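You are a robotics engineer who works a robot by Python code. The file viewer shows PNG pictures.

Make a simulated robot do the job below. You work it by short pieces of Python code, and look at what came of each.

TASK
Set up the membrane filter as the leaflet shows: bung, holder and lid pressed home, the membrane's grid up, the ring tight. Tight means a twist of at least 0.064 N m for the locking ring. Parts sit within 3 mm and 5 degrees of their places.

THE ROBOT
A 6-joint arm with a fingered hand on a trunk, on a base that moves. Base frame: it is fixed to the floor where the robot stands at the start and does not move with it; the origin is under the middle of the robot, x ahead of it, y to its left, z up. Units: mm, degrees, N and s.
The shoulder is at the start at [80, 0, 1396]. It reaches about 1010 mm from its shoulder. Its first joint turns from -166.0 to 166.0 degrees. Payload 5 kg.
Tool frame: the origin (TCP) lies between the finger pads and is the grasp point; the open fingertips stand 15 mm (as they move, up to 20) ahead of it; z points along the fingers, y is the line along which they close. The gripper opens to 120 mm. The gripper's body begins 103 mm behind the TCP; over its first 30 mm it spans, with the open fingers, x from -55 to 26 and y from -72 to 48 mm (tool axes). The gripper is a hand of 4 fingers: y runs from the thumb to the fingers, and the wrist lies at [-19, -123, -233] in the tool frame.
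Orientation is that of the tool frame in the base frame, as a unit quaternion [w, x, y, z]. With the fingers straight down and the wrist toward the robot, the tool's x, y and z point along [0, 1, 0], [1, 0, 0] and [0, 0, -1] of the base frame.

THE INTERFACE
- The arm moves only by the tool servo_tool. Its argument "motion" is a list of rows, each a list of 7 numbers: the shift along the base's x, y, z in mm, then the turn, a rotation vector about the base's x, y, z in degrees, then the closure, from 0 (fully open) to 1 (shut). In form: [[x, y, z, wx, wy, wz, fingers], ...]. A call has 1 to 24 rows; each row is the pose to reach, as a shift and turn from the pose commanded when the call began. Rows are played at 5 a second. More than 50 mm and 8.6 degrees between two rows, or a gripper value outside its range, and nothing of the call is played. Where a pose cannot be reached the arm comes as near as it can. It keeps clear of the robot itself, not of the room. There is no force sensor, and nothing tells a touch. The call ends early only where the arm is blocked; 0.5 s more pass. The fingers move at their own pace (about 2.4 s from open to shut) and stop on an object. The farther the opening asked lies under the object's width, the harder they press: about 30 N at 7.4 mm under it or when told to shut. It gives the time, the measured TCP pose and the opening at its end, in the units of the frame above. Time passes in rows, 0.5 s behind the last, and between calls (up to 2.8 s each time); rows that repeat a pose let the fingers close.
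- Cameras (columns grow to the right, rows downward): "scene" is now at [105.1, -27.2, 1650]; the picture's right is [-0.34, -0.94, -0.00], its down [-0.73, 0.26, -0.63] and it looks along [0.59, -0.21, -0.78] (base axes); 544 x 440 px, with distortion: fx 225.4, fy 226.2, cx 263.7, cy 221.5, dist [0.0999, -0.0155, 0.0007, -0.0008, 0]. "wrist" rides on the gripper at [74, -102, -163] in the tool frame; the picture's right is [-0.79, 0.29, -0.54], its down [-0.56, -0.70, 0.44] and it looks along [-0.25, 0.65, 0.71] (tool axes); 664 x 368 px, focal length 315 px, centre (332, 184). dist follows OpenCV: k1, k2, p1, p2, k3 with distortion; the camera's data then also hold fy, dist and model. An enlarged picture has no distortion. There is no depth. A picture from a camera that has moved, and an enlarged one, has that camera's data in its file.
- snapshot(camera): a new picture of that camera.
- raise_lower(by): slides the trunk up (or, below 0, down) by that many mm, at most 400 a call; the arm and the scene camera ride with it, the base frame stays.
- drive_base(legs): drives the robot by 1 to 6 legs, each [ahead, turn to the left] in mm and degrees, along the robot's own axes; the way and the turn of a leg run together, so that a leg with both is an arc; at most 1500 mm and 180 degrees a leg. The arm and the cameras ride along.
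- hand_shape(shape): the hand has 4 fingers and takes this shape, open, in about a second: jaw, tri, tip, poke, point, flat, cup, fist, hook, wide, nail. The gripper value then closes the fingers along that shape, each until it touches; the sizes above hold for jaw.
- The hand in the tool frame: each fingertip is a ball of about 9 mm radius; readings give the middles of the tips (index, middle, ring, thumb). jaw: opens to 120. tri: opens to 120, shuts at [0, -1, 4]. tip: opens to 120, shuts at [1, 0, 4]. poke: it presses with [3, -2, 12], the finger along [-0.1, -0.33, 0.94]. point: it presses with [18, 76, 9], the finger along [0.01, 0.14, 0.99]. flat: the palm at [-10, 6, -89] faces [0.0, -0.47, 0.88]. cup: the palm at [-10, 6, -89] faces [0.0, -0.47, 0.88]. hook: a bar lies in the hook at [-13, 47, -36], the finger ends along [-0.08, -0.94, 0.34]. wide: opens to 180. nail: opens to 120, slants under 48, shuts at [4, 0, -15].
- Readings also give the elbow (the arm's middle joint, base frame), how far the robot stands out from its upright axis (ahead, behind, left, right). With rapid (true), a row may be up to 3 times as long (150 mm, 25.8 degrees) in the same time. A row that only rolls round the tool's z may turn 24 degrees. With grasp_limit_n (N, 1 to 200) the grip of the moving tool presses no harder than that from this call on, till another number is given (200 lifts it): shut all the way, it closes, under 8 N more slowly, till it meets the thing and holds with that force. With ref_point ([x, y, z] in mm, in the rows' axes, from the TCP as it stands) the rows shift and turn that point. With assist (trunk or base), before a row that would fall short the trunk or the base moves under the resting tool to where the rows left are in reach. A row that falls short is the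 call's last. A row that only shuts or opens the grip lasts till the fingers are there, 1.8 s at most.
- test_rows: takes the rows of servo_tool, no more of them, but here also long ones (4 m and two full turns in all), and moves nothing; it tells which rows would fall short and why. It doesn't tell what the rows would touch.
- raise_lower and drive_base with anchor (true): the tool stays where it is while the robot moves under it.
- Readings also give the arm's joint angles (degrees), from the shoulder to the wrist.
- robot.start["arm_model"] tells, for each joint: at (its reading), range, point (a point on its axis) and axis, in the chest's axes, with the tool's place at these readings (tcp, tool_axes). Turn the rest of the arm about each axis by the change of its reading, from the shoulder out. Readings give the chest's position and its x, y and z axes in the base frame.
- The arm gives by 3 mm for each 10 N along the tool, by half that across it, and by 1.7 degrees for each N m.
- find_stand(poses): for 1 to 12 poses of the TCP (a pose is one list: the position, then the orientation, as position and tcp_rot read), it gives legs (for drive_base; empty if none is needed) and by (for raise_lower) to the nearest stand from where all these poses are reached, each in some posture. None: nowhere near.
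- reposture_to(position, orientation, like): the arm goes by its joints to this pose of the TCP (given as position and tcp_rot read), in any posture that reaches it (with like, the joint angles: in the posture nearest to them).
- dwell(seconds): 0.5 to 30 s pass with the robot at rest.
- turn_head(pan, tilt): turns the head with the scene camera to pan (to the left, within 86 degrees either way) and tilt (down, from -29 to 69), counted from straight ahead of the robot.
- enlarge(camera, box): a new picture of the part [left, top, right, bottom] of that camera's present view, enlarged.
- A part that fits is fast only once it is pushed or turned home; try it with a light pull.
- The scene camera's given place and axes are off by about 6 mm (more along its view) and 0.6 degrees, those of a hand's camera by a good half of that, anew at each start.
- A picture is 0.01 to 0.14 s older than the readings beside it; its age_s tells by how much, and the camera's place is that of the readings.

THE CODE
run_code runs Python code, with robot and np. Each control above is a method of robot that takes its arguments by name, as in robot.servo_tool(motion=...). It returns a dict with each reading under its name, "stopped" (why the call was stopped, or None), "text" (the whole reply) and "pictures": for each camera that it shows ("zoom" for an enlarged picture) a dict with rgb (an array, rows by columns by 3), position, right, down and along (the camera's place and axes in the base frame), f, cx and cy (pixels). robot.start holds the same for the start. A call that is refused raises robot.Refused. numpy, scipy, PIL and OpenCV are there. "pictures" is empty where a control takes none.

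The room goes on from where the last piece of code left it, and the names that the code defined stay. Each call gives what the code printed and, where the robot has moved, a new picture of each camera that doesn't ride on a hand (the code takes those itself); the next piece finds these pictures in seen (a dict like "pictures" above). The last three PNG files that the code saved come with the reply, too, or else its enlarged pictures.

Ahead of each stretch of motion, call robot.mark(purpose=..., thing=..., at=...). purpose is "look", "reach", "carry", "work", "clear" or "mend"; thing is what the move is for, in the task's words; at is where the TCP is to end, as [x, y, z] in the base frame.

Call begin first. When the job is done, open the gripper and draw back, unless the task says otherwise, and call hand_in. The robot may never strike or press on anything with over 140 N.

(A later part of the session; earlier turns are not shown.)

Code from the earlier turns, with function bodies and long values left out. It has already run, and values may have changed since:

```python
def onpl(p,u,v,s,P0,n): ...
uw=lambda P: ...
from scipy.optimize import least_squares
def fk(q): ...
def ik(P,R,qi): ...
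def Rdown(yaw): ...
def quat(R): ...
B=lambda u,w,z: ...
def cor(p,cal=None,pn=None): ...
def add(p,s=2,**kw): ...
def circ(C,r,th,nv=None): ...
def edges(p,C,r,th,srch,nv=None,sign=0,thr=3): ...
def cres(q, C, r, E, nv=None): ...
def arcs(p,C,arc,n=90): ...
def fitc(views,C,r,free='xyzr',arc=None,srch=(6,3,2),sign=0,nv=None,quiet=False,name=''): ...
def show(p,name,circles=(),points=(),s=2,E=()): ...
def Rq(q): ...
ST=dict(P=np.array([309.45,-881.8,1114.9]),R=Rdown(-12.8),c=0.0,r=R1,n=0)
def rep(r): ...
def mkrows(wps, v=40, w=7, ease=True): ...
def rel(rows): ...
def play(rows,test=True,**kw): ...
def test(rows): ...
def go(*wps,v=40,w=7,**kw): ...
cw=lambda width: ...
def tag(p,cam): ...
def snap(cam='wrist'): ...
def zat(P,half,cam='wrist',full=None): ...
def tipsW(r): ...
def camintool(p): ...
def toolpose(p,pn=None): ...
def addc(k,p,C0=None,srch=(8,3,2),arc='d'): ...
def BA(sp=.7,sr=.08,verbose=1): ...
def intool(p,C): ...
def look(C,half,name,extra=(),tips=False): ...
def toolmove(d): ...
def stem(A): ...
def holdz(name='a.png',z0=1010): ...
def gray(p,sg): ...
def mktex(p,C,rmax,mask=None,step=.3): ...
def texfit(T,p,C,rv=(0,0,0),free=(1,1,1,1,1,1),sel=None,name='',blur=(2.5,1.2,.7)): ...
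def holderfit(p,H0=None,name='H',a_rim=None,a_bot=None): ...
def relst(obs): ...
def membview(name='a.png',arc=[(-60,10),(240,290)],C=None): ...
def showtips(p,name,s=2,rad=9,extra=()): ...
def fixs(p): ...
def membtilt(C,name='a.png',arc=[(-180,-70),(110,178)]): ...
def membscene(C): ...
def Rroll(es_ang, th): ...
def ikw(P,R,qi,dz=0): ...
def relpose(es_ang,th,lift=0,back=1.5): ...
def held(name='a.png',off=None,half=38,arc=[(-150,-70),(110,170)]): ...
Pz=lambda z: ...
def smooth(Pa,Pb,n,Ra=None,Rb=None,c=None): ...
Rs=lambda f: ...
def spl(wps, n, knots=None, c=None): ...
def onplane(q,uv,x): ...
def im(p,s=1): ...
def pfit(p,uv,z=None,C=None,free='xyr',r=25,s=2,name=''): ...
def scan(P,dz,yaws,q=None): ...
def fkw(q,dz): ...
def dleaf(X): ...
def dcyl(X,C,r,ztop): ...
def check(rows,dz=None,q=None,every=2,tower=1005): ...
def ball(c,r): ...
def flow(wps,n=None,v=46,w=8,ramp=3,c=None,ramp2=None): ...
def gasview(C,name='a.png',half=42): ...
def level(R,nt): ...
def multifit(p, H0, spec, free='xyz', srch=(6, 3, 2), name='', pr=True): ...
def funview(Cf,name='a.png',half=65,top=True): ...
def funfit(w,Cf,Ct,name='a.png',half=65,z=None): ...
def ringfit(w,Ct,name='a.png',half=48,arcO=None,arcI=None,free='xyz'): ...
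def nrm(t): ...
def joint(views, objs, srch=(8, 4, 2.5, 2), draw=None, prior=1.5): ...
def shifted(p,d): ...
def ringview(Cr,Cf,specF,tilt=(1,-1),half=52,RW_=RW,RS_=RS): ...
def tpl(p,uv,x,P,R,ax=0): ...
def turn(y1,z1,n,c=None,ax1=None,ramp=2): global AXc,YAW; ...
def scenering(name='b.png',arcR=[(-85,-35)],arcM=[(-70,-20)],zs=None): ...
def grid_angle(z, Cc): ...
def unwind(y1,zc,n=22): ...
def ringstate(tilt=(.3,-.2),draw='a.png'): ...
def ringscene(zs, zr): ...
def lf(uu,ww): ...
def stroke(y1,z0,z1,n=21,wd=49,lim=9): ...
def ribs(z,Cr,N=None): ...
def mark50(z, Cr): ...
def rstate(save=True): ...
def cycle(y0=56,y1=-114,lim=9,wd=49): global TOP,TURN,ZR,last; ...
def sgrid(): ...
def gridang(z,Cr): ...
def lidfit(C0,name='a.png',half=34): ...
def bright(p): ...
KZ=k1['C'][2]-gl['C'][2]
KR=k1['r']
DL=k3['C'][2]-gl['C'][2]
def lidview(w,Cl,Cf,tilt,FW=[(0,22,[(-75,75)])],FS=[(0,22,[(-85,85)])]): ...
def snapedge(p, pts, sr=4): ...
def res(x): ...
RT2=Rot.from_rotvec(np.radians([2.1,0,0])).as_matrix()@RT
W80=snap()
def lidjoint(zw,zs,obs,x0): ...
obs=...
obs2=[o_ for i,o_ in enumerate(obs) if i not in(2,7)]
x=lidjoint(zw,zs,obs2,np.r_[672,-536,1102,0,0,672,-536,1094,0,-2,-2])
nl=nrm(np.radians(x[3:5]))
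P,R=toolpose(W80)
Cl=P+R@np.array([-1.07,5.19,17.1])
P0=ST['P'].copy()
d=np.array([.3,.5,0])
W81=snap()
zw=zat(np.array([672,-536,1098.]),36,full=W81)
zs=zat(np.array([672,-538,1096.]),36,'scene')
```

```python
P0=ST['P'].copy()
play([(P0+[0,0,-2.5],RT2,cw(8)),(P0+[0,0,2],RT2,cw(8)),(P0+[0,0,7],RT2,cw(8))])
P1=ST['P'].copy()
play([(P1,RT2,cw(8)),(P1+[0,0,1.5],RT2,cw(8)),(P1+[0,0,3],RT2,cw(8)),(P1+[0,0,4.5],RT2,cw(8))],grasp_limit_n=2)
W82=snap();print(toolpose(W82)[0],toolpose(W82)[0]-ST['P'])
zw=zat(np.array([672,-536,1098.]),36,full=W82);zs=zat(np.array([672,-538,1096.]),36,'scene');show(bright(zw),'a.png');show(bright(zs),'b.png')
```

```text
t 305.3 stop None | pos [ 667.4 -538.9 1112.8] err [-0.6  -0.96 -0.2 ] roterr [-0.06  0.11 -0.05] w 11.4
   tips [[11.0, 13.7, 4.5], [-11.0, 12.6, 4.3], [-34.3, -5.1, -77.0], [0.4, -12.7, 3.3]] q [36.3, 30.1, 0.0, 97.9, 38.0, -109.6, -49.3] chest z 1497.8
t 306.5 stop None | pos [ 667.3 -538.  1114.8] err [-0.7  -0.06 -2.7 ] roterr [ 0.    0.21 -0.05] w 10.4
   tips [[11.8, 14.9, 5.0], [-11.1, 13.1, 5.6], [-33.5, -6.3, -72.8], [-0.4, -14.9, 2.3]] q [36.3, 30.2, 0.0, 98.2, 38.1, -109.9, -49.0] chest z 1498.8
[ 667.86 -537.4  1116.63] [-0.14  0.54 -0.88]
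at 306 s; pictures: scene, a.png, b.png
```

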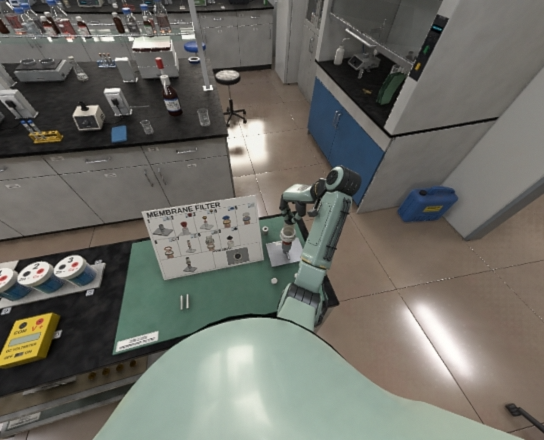

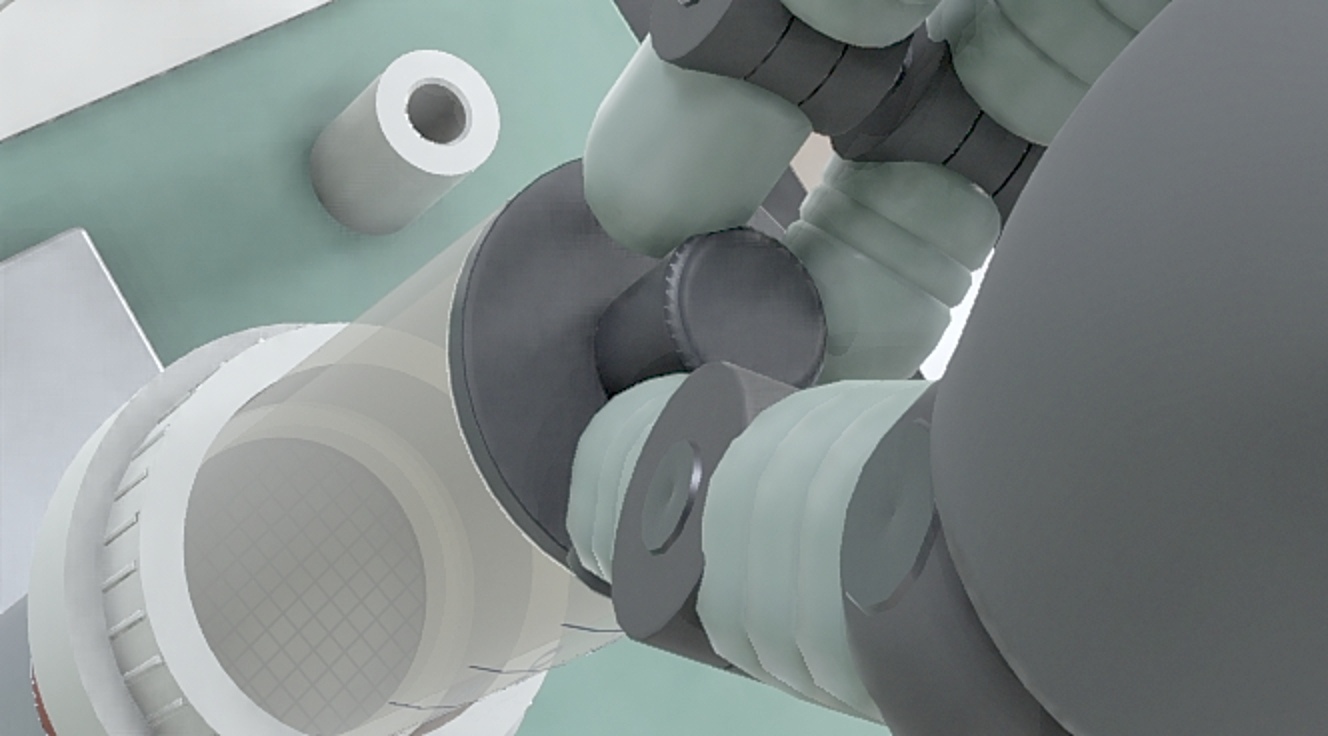

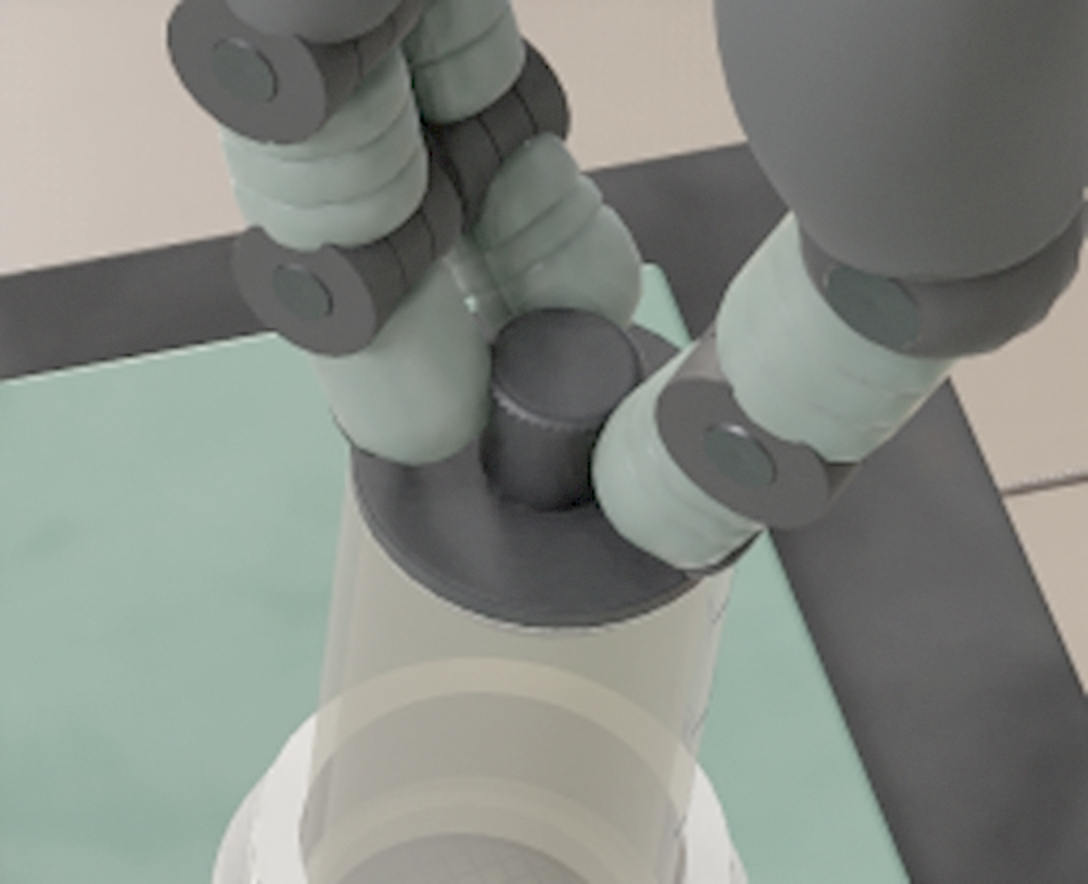

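```python
P0=ST['P'].copy();Pend=B(650,-235,1125)
robot.mark(purpose='clear',thing='lid',at=[float(v) for v in Pend])
pre=[(P0+[0,0,-1.5],RT2,cw(22)),(P0+[0,0,-1.5],RT2,cw(34)),(P0+[0,0,6],RT2,cw(42))]
ST['P']=pre[-1][0].copy()
rows=pre+flow([(P0+[-2,2,24],Rdown(14)),(B(735,-330,1146),Rdown(2)),(Pend,Rdown(-12))],v=35,ramp=2.5,ramp2=3,c=lambda s:cw(42+50*s));ST['P']=P0
check(rows,every=1,tower=1114);test(rows)
```

```text
0 [ 668. -538. 1116.] [  36   30    0   98   38 -110  -49] e0 step 2 0.0 leaf 109 fun 606 tower 2 low 249
1 [ 668. -538. 1116.] [  36   30    0   98   38 -110  -49] e0 step 0 0.0 leaf 109 fun 606 tower 2 low 249
2 [ 668. -538. 1124.] [  36   31    0   98   38 -110  -49] e0 step 8 0.0 leaf 112 fun 608 tower 6 low 257
3 [ 668. -538. 1128.] [  36   31    0  100   38 -111  -47] e0 step 5 1.4 leaf 115 fun 610 tower 7 low 262
4 [ 666. -536. 1141.] [  35   30    0  104   35 -111  -43] e0 step 12 4.2 leaf 121 fun 614 tower 17 low 274
5 [ 660. -515. 1145.] [  34   27    0  111   32 -110  -36] e0 step 23 6.7 leaf 119 fun 602 tower 21 low 278
6 [ 653. -485. 1146.] [  31   23    0  117   28 -111  -30] e0 step 31 4.7 leaf 118 fun 581 tower 28 low 280
7 [ 642. -456. 1145.] [  28   19    0  124   25 -111  -24] e0 step 31 4.5 leaf 124 fun 562 tower 43 low 279
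8 [ 629. -428. 1142.] [  25   16    0  130   21 -112  -19] e0 step 31 4.1 leaf 136 fun 545 tower 60 low 276
9 [ 614. -401. 1137.] [  23   11    0  135   17 -112  -16] e0 step 31 3.4 leaf 151 fun 530 tower 83 low 271
10 [ 599. -381. 1131.] [  20    8    0  139   14 -111  -13] e0 step 26 2.2 leaf 164 fun 519 tower 103 low 264
11 [ 590. -369. 1127.] [  19    5    0  141   13 -111  -12] e0 step 16 1.0 leaf 172 fun 513 tower 115 low 260
12 [ 587. -365. 1125.] [  19    5    0  142   12 -110  -11] e0 step 5 0.3 leaf 175 fun 511 tower 119 low 259
13 every row is in reach
fingertips at the last pose, as now bent (base frame): [[604.0, -356.0, 1119.0], [597.0, -378.0, 1119.0], [573.0, -395.0, 1197.0], [572.0, -362.0, 1121.0]]
at 306 s; pictures: scene
```

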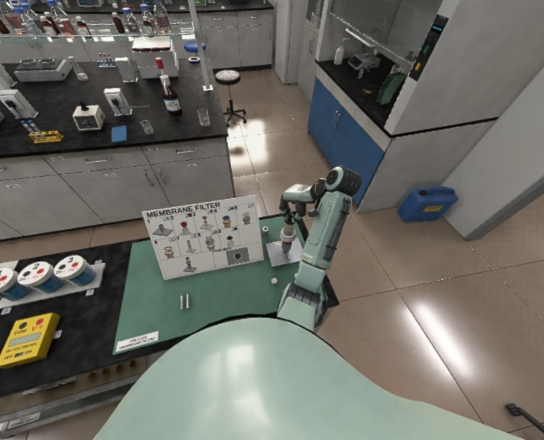

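```python
Pend=B(665,-170,1125)
robot.mark(purpose='clear',thing='lid',at=[float(v) for v in Pend])
ST['P']=pre[-1][0].copy()
rows=pre+flow([(P0+[-2,2,24],Rdown(14)),(B(738,-325,1146),Rdown(0)),(Pend,Rdown(-25))],v=38,ramp=2.5,ramp2=3,c=lambda s:cw(42+70*s));ST['P']=P0
play(rows,grasp_limit_n=200)
SF5=snap('scene');za=zat(np.array([671.5,-536.5,1000.]),115,'scene',SF5);show(za,'a.png')
zb_=zat(np.array([671.5,-536.5,1060.]),62,'scene',SF5);show(zb_,'b.png')
W83=snap();zc=zat(np.array([671.5,-536.5,1030.]),100,full=W83);show(zc,'c.png')
```

```text
t 310.6 stop None | pos [ 615.7 -304.7 1123.1] err [ 0.66  0.01 -1.9 ] roterr [-0.25 -0.03  0.09] w 90.1
   tips [[10.4, 54.7, 5.2], [-10.8, 54.5, 4.7], [-33.2, -7.6, -65.1], [-0.5, -54.6, 4.3]] q [-0.2, 4.1, 0.0, 142.0, -8.0, -109.4, 7.1] chest z 1498.9
at 311 s; pictures: scene, a.png, b.png, c.png
```

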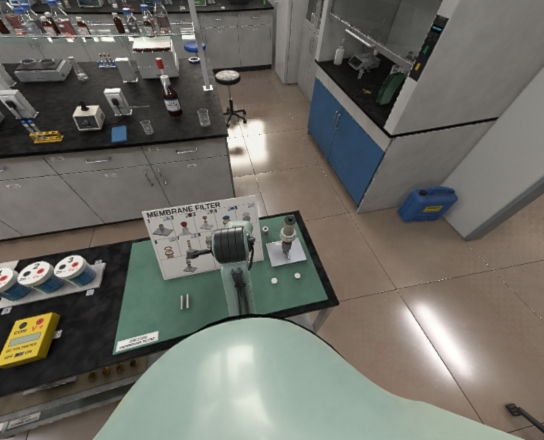

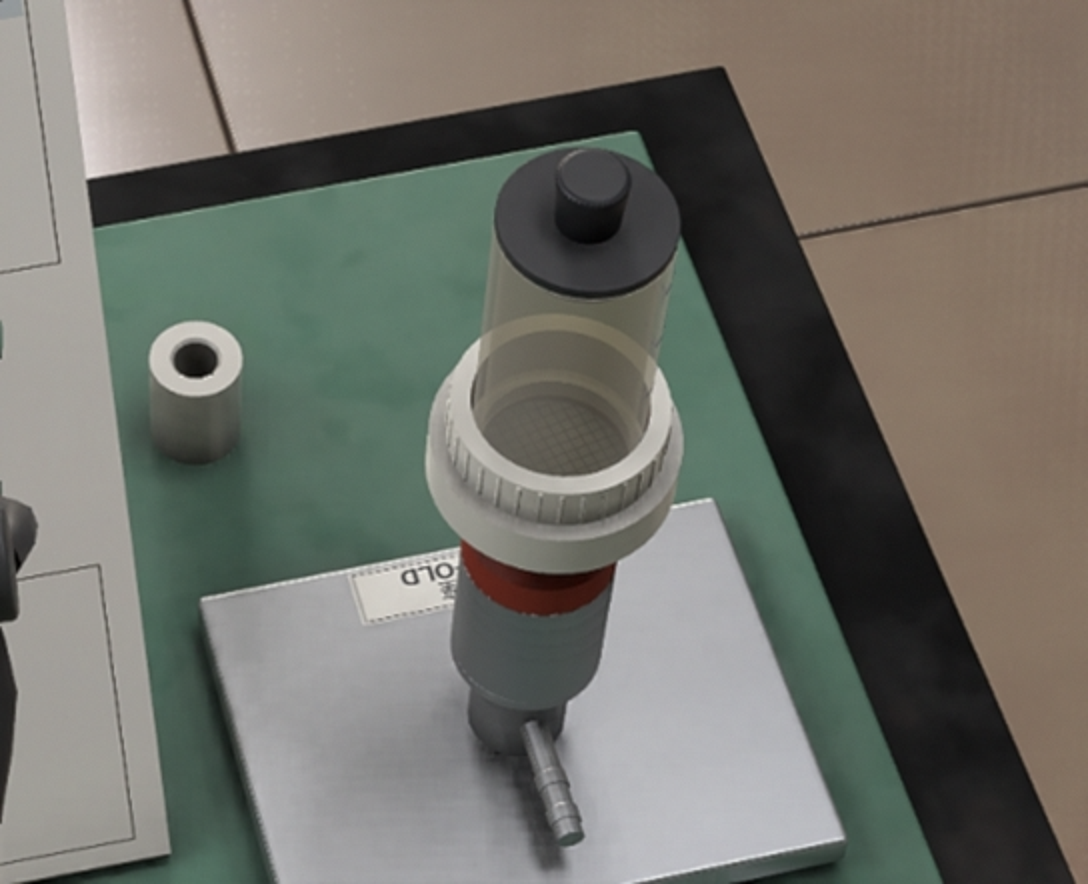

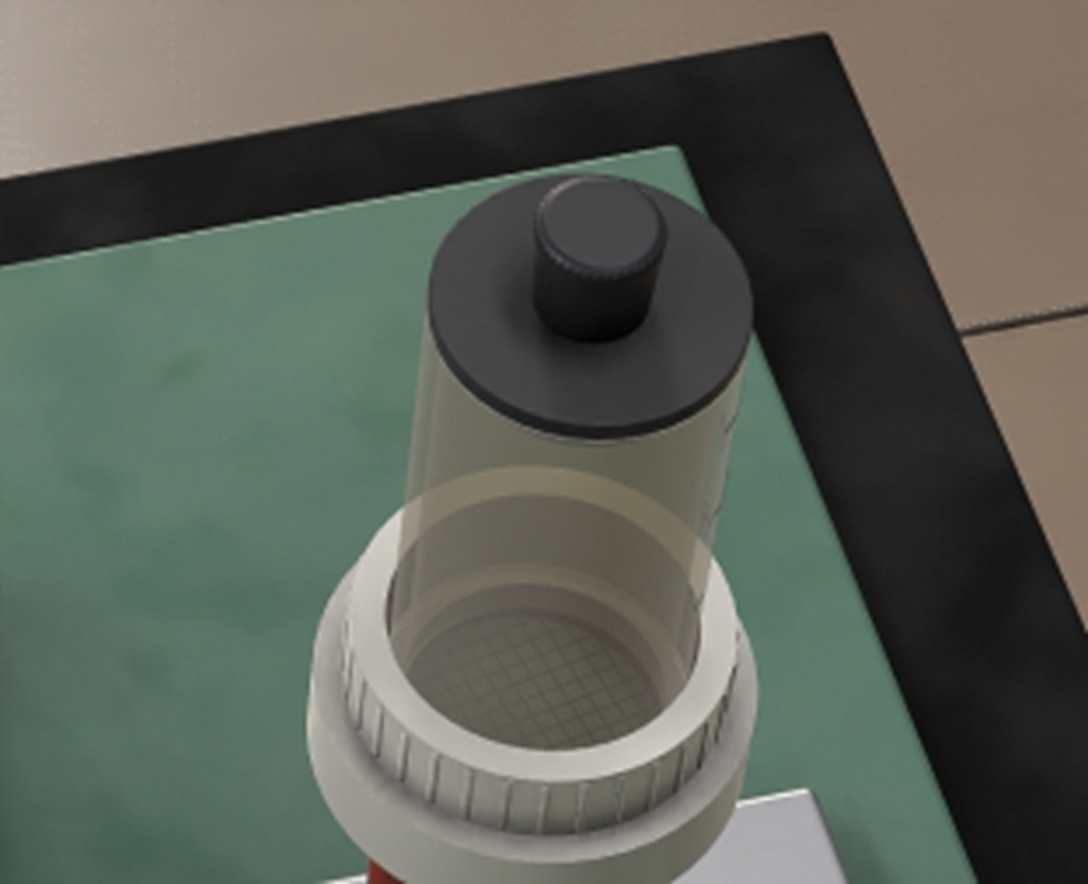

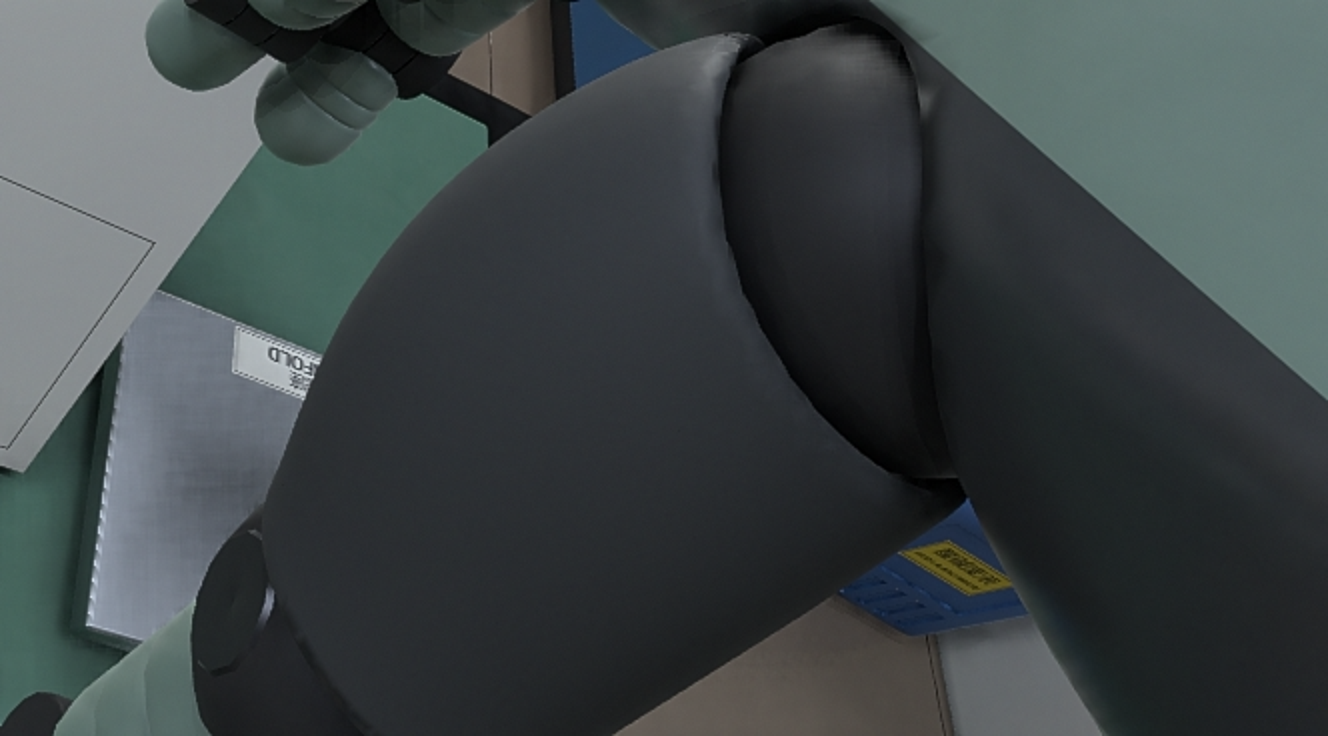

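```python
z1=zat(np.array([671.,-536.5,985.]),48,'scene',SF5);z2=zat(np.array([671.,-536.5,1095.]),34,'scene',SF5)
m_=fitc(z1,np.array([671.,-536.,956.8]),21,free='xy',arc=[(-70,60)],srch=(10,4,2),name='manifold top');A_=m_['C'][:2]
fitc(z1,np.r_[A_,969.2],21,free='z',arc=[(-40,40)],srch=(4,2),name='bung top (before 969.2)')
rb=fitc(z1,np.r_[A_,995.6],32.7,free='z',arc=[(-50,50)],srch=(5,3,2),name='ring bottom (before 995.6)')
rt=fitc(z1,np.r_[A_,1024.8],28.15,free='xy',arc=[(-100,100)],srch=(5,3,2),name='ring top')
lz=fitc(z2,np.r_[A_,1098.6],22,free='z',arc=[(-178,-100),(100,178)],srch=(8,3,2),name='lid top, on axis')
lx=fitc(z2,np.r_[A_,1098.6],22,free='xy',arc=[(-178,-95),(95,178)],srch=(8,3,2),name='lid top, at nominal height')
ll=fitc(bright(z2),lx['C']+[0,0,DL],22,free='z',arc=[(-50,50)],srch=(2,2),sign=1,name='lid brim lower edge')
show(z2,'a.png',[lx]);show(z1,'b.png',[m_,rb,rt])
ov=zat(B(720,-100,860),330,'scene',SF5);show(ov,'c.png')
```

```text
manifold top C [ 670.89 -535.98  956.8 ] dia 42.00 tilt  n 33 mad 0.14
bung top (before 969.2) C [ 670.89 -535.98  969.2 ] dia 42.00 tilt  n 21 mad 0.11
ring bottom (before 995.6) C [ 670.89 -535.98  995.52] dia 65.40 tilt  n 26 mad 0.14
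ring top C [ 670.66 -535.96 1024.8 ] dia 56.30 tilt  n 47 mad 0.20
lid top, on axis C [ 670.89 -535.98 1098.72] dia 44.00 tilt  n 26 mad 0.37
lid top, at nominal height C [ 670.39 -536.3  1098.6 ] dia 44.00 tilt  n 39 mad 0.34
lid brim lower edge C [ 670.39 -536.3  1094.48] dia 44.00 tilt  n 9 mad 0.32
at 311 s; pictures: a.png, b.png, c.png
```

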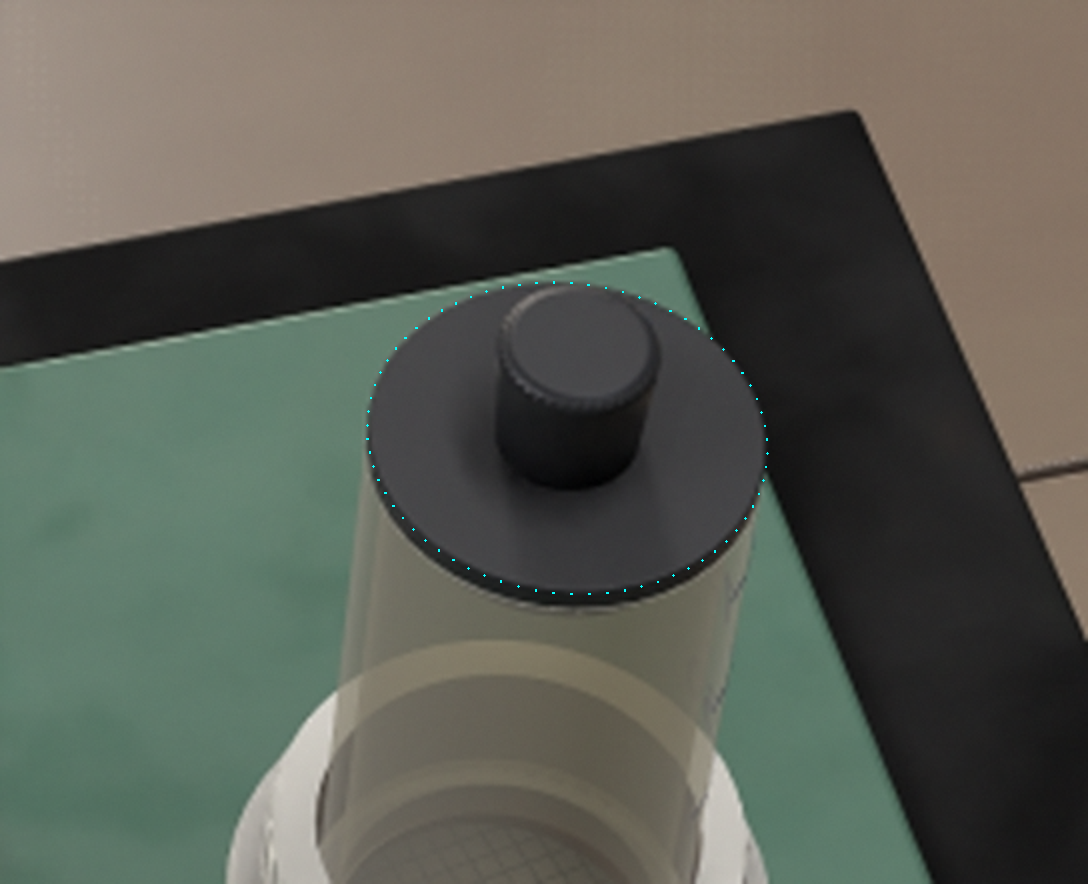

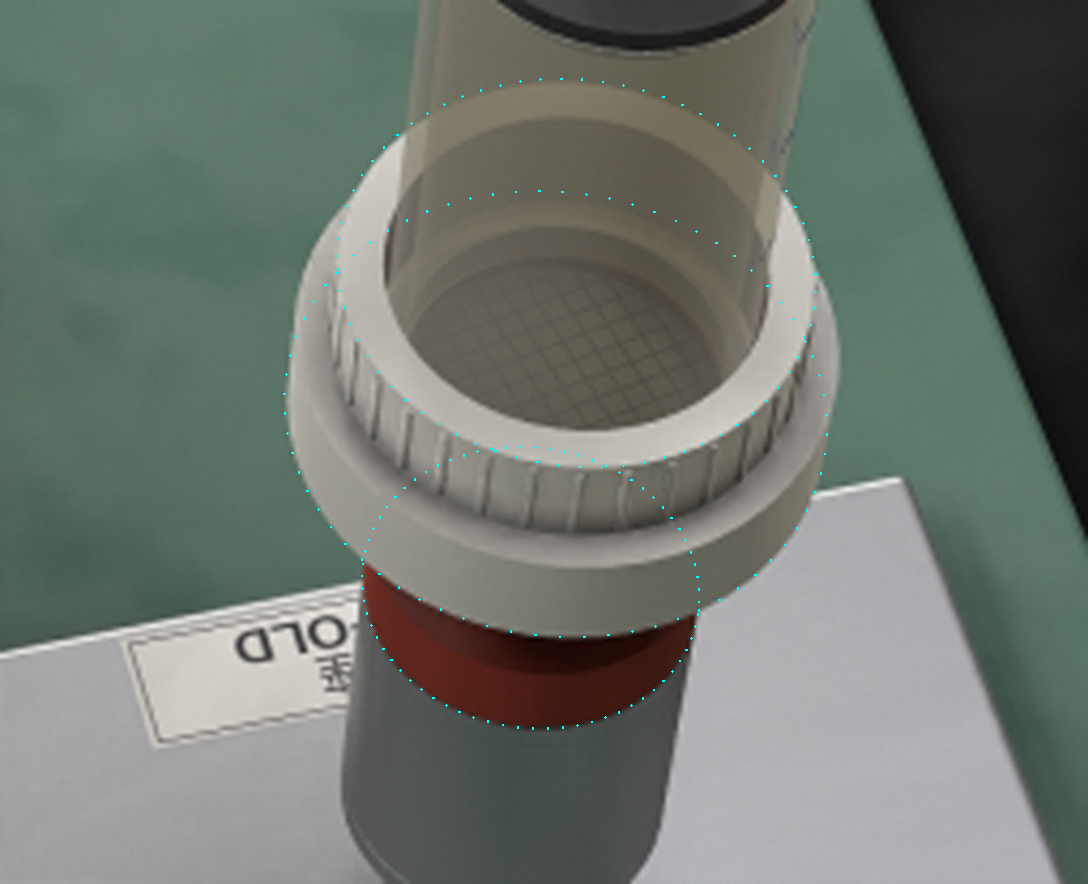

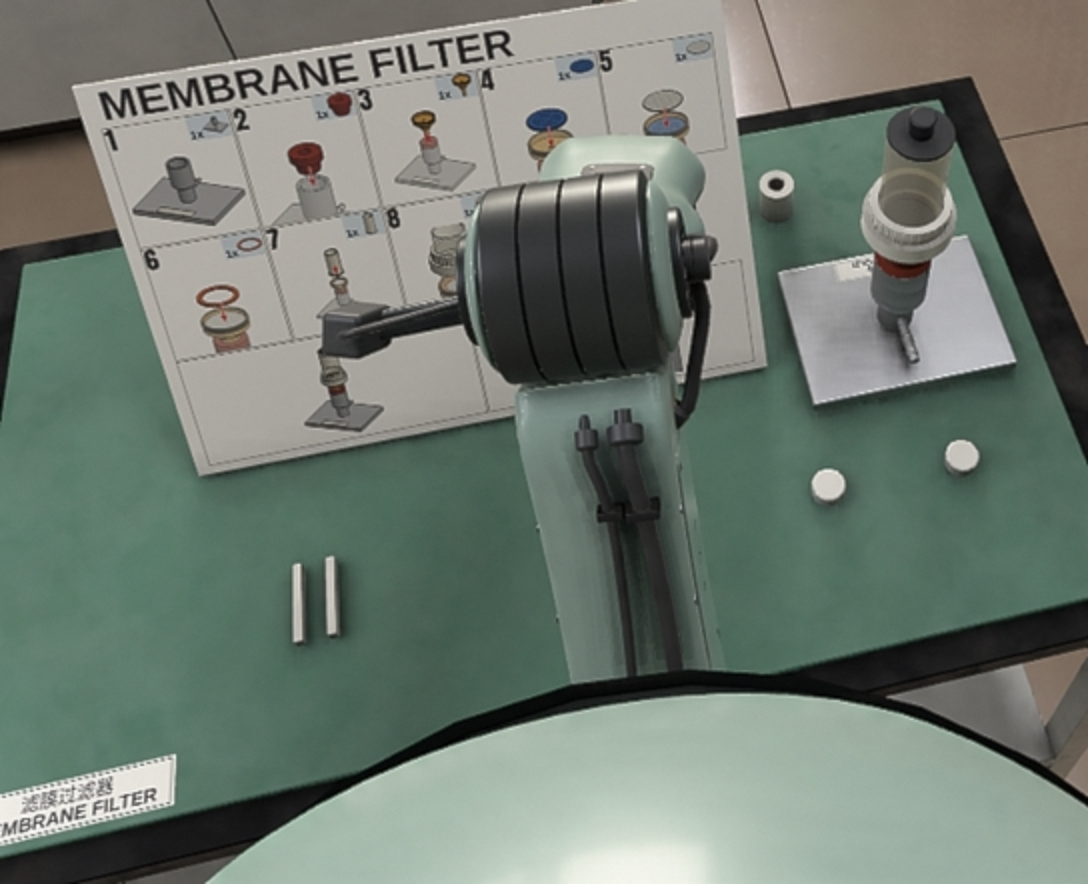

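Request:
hand_in()

```text
Handed in.
```

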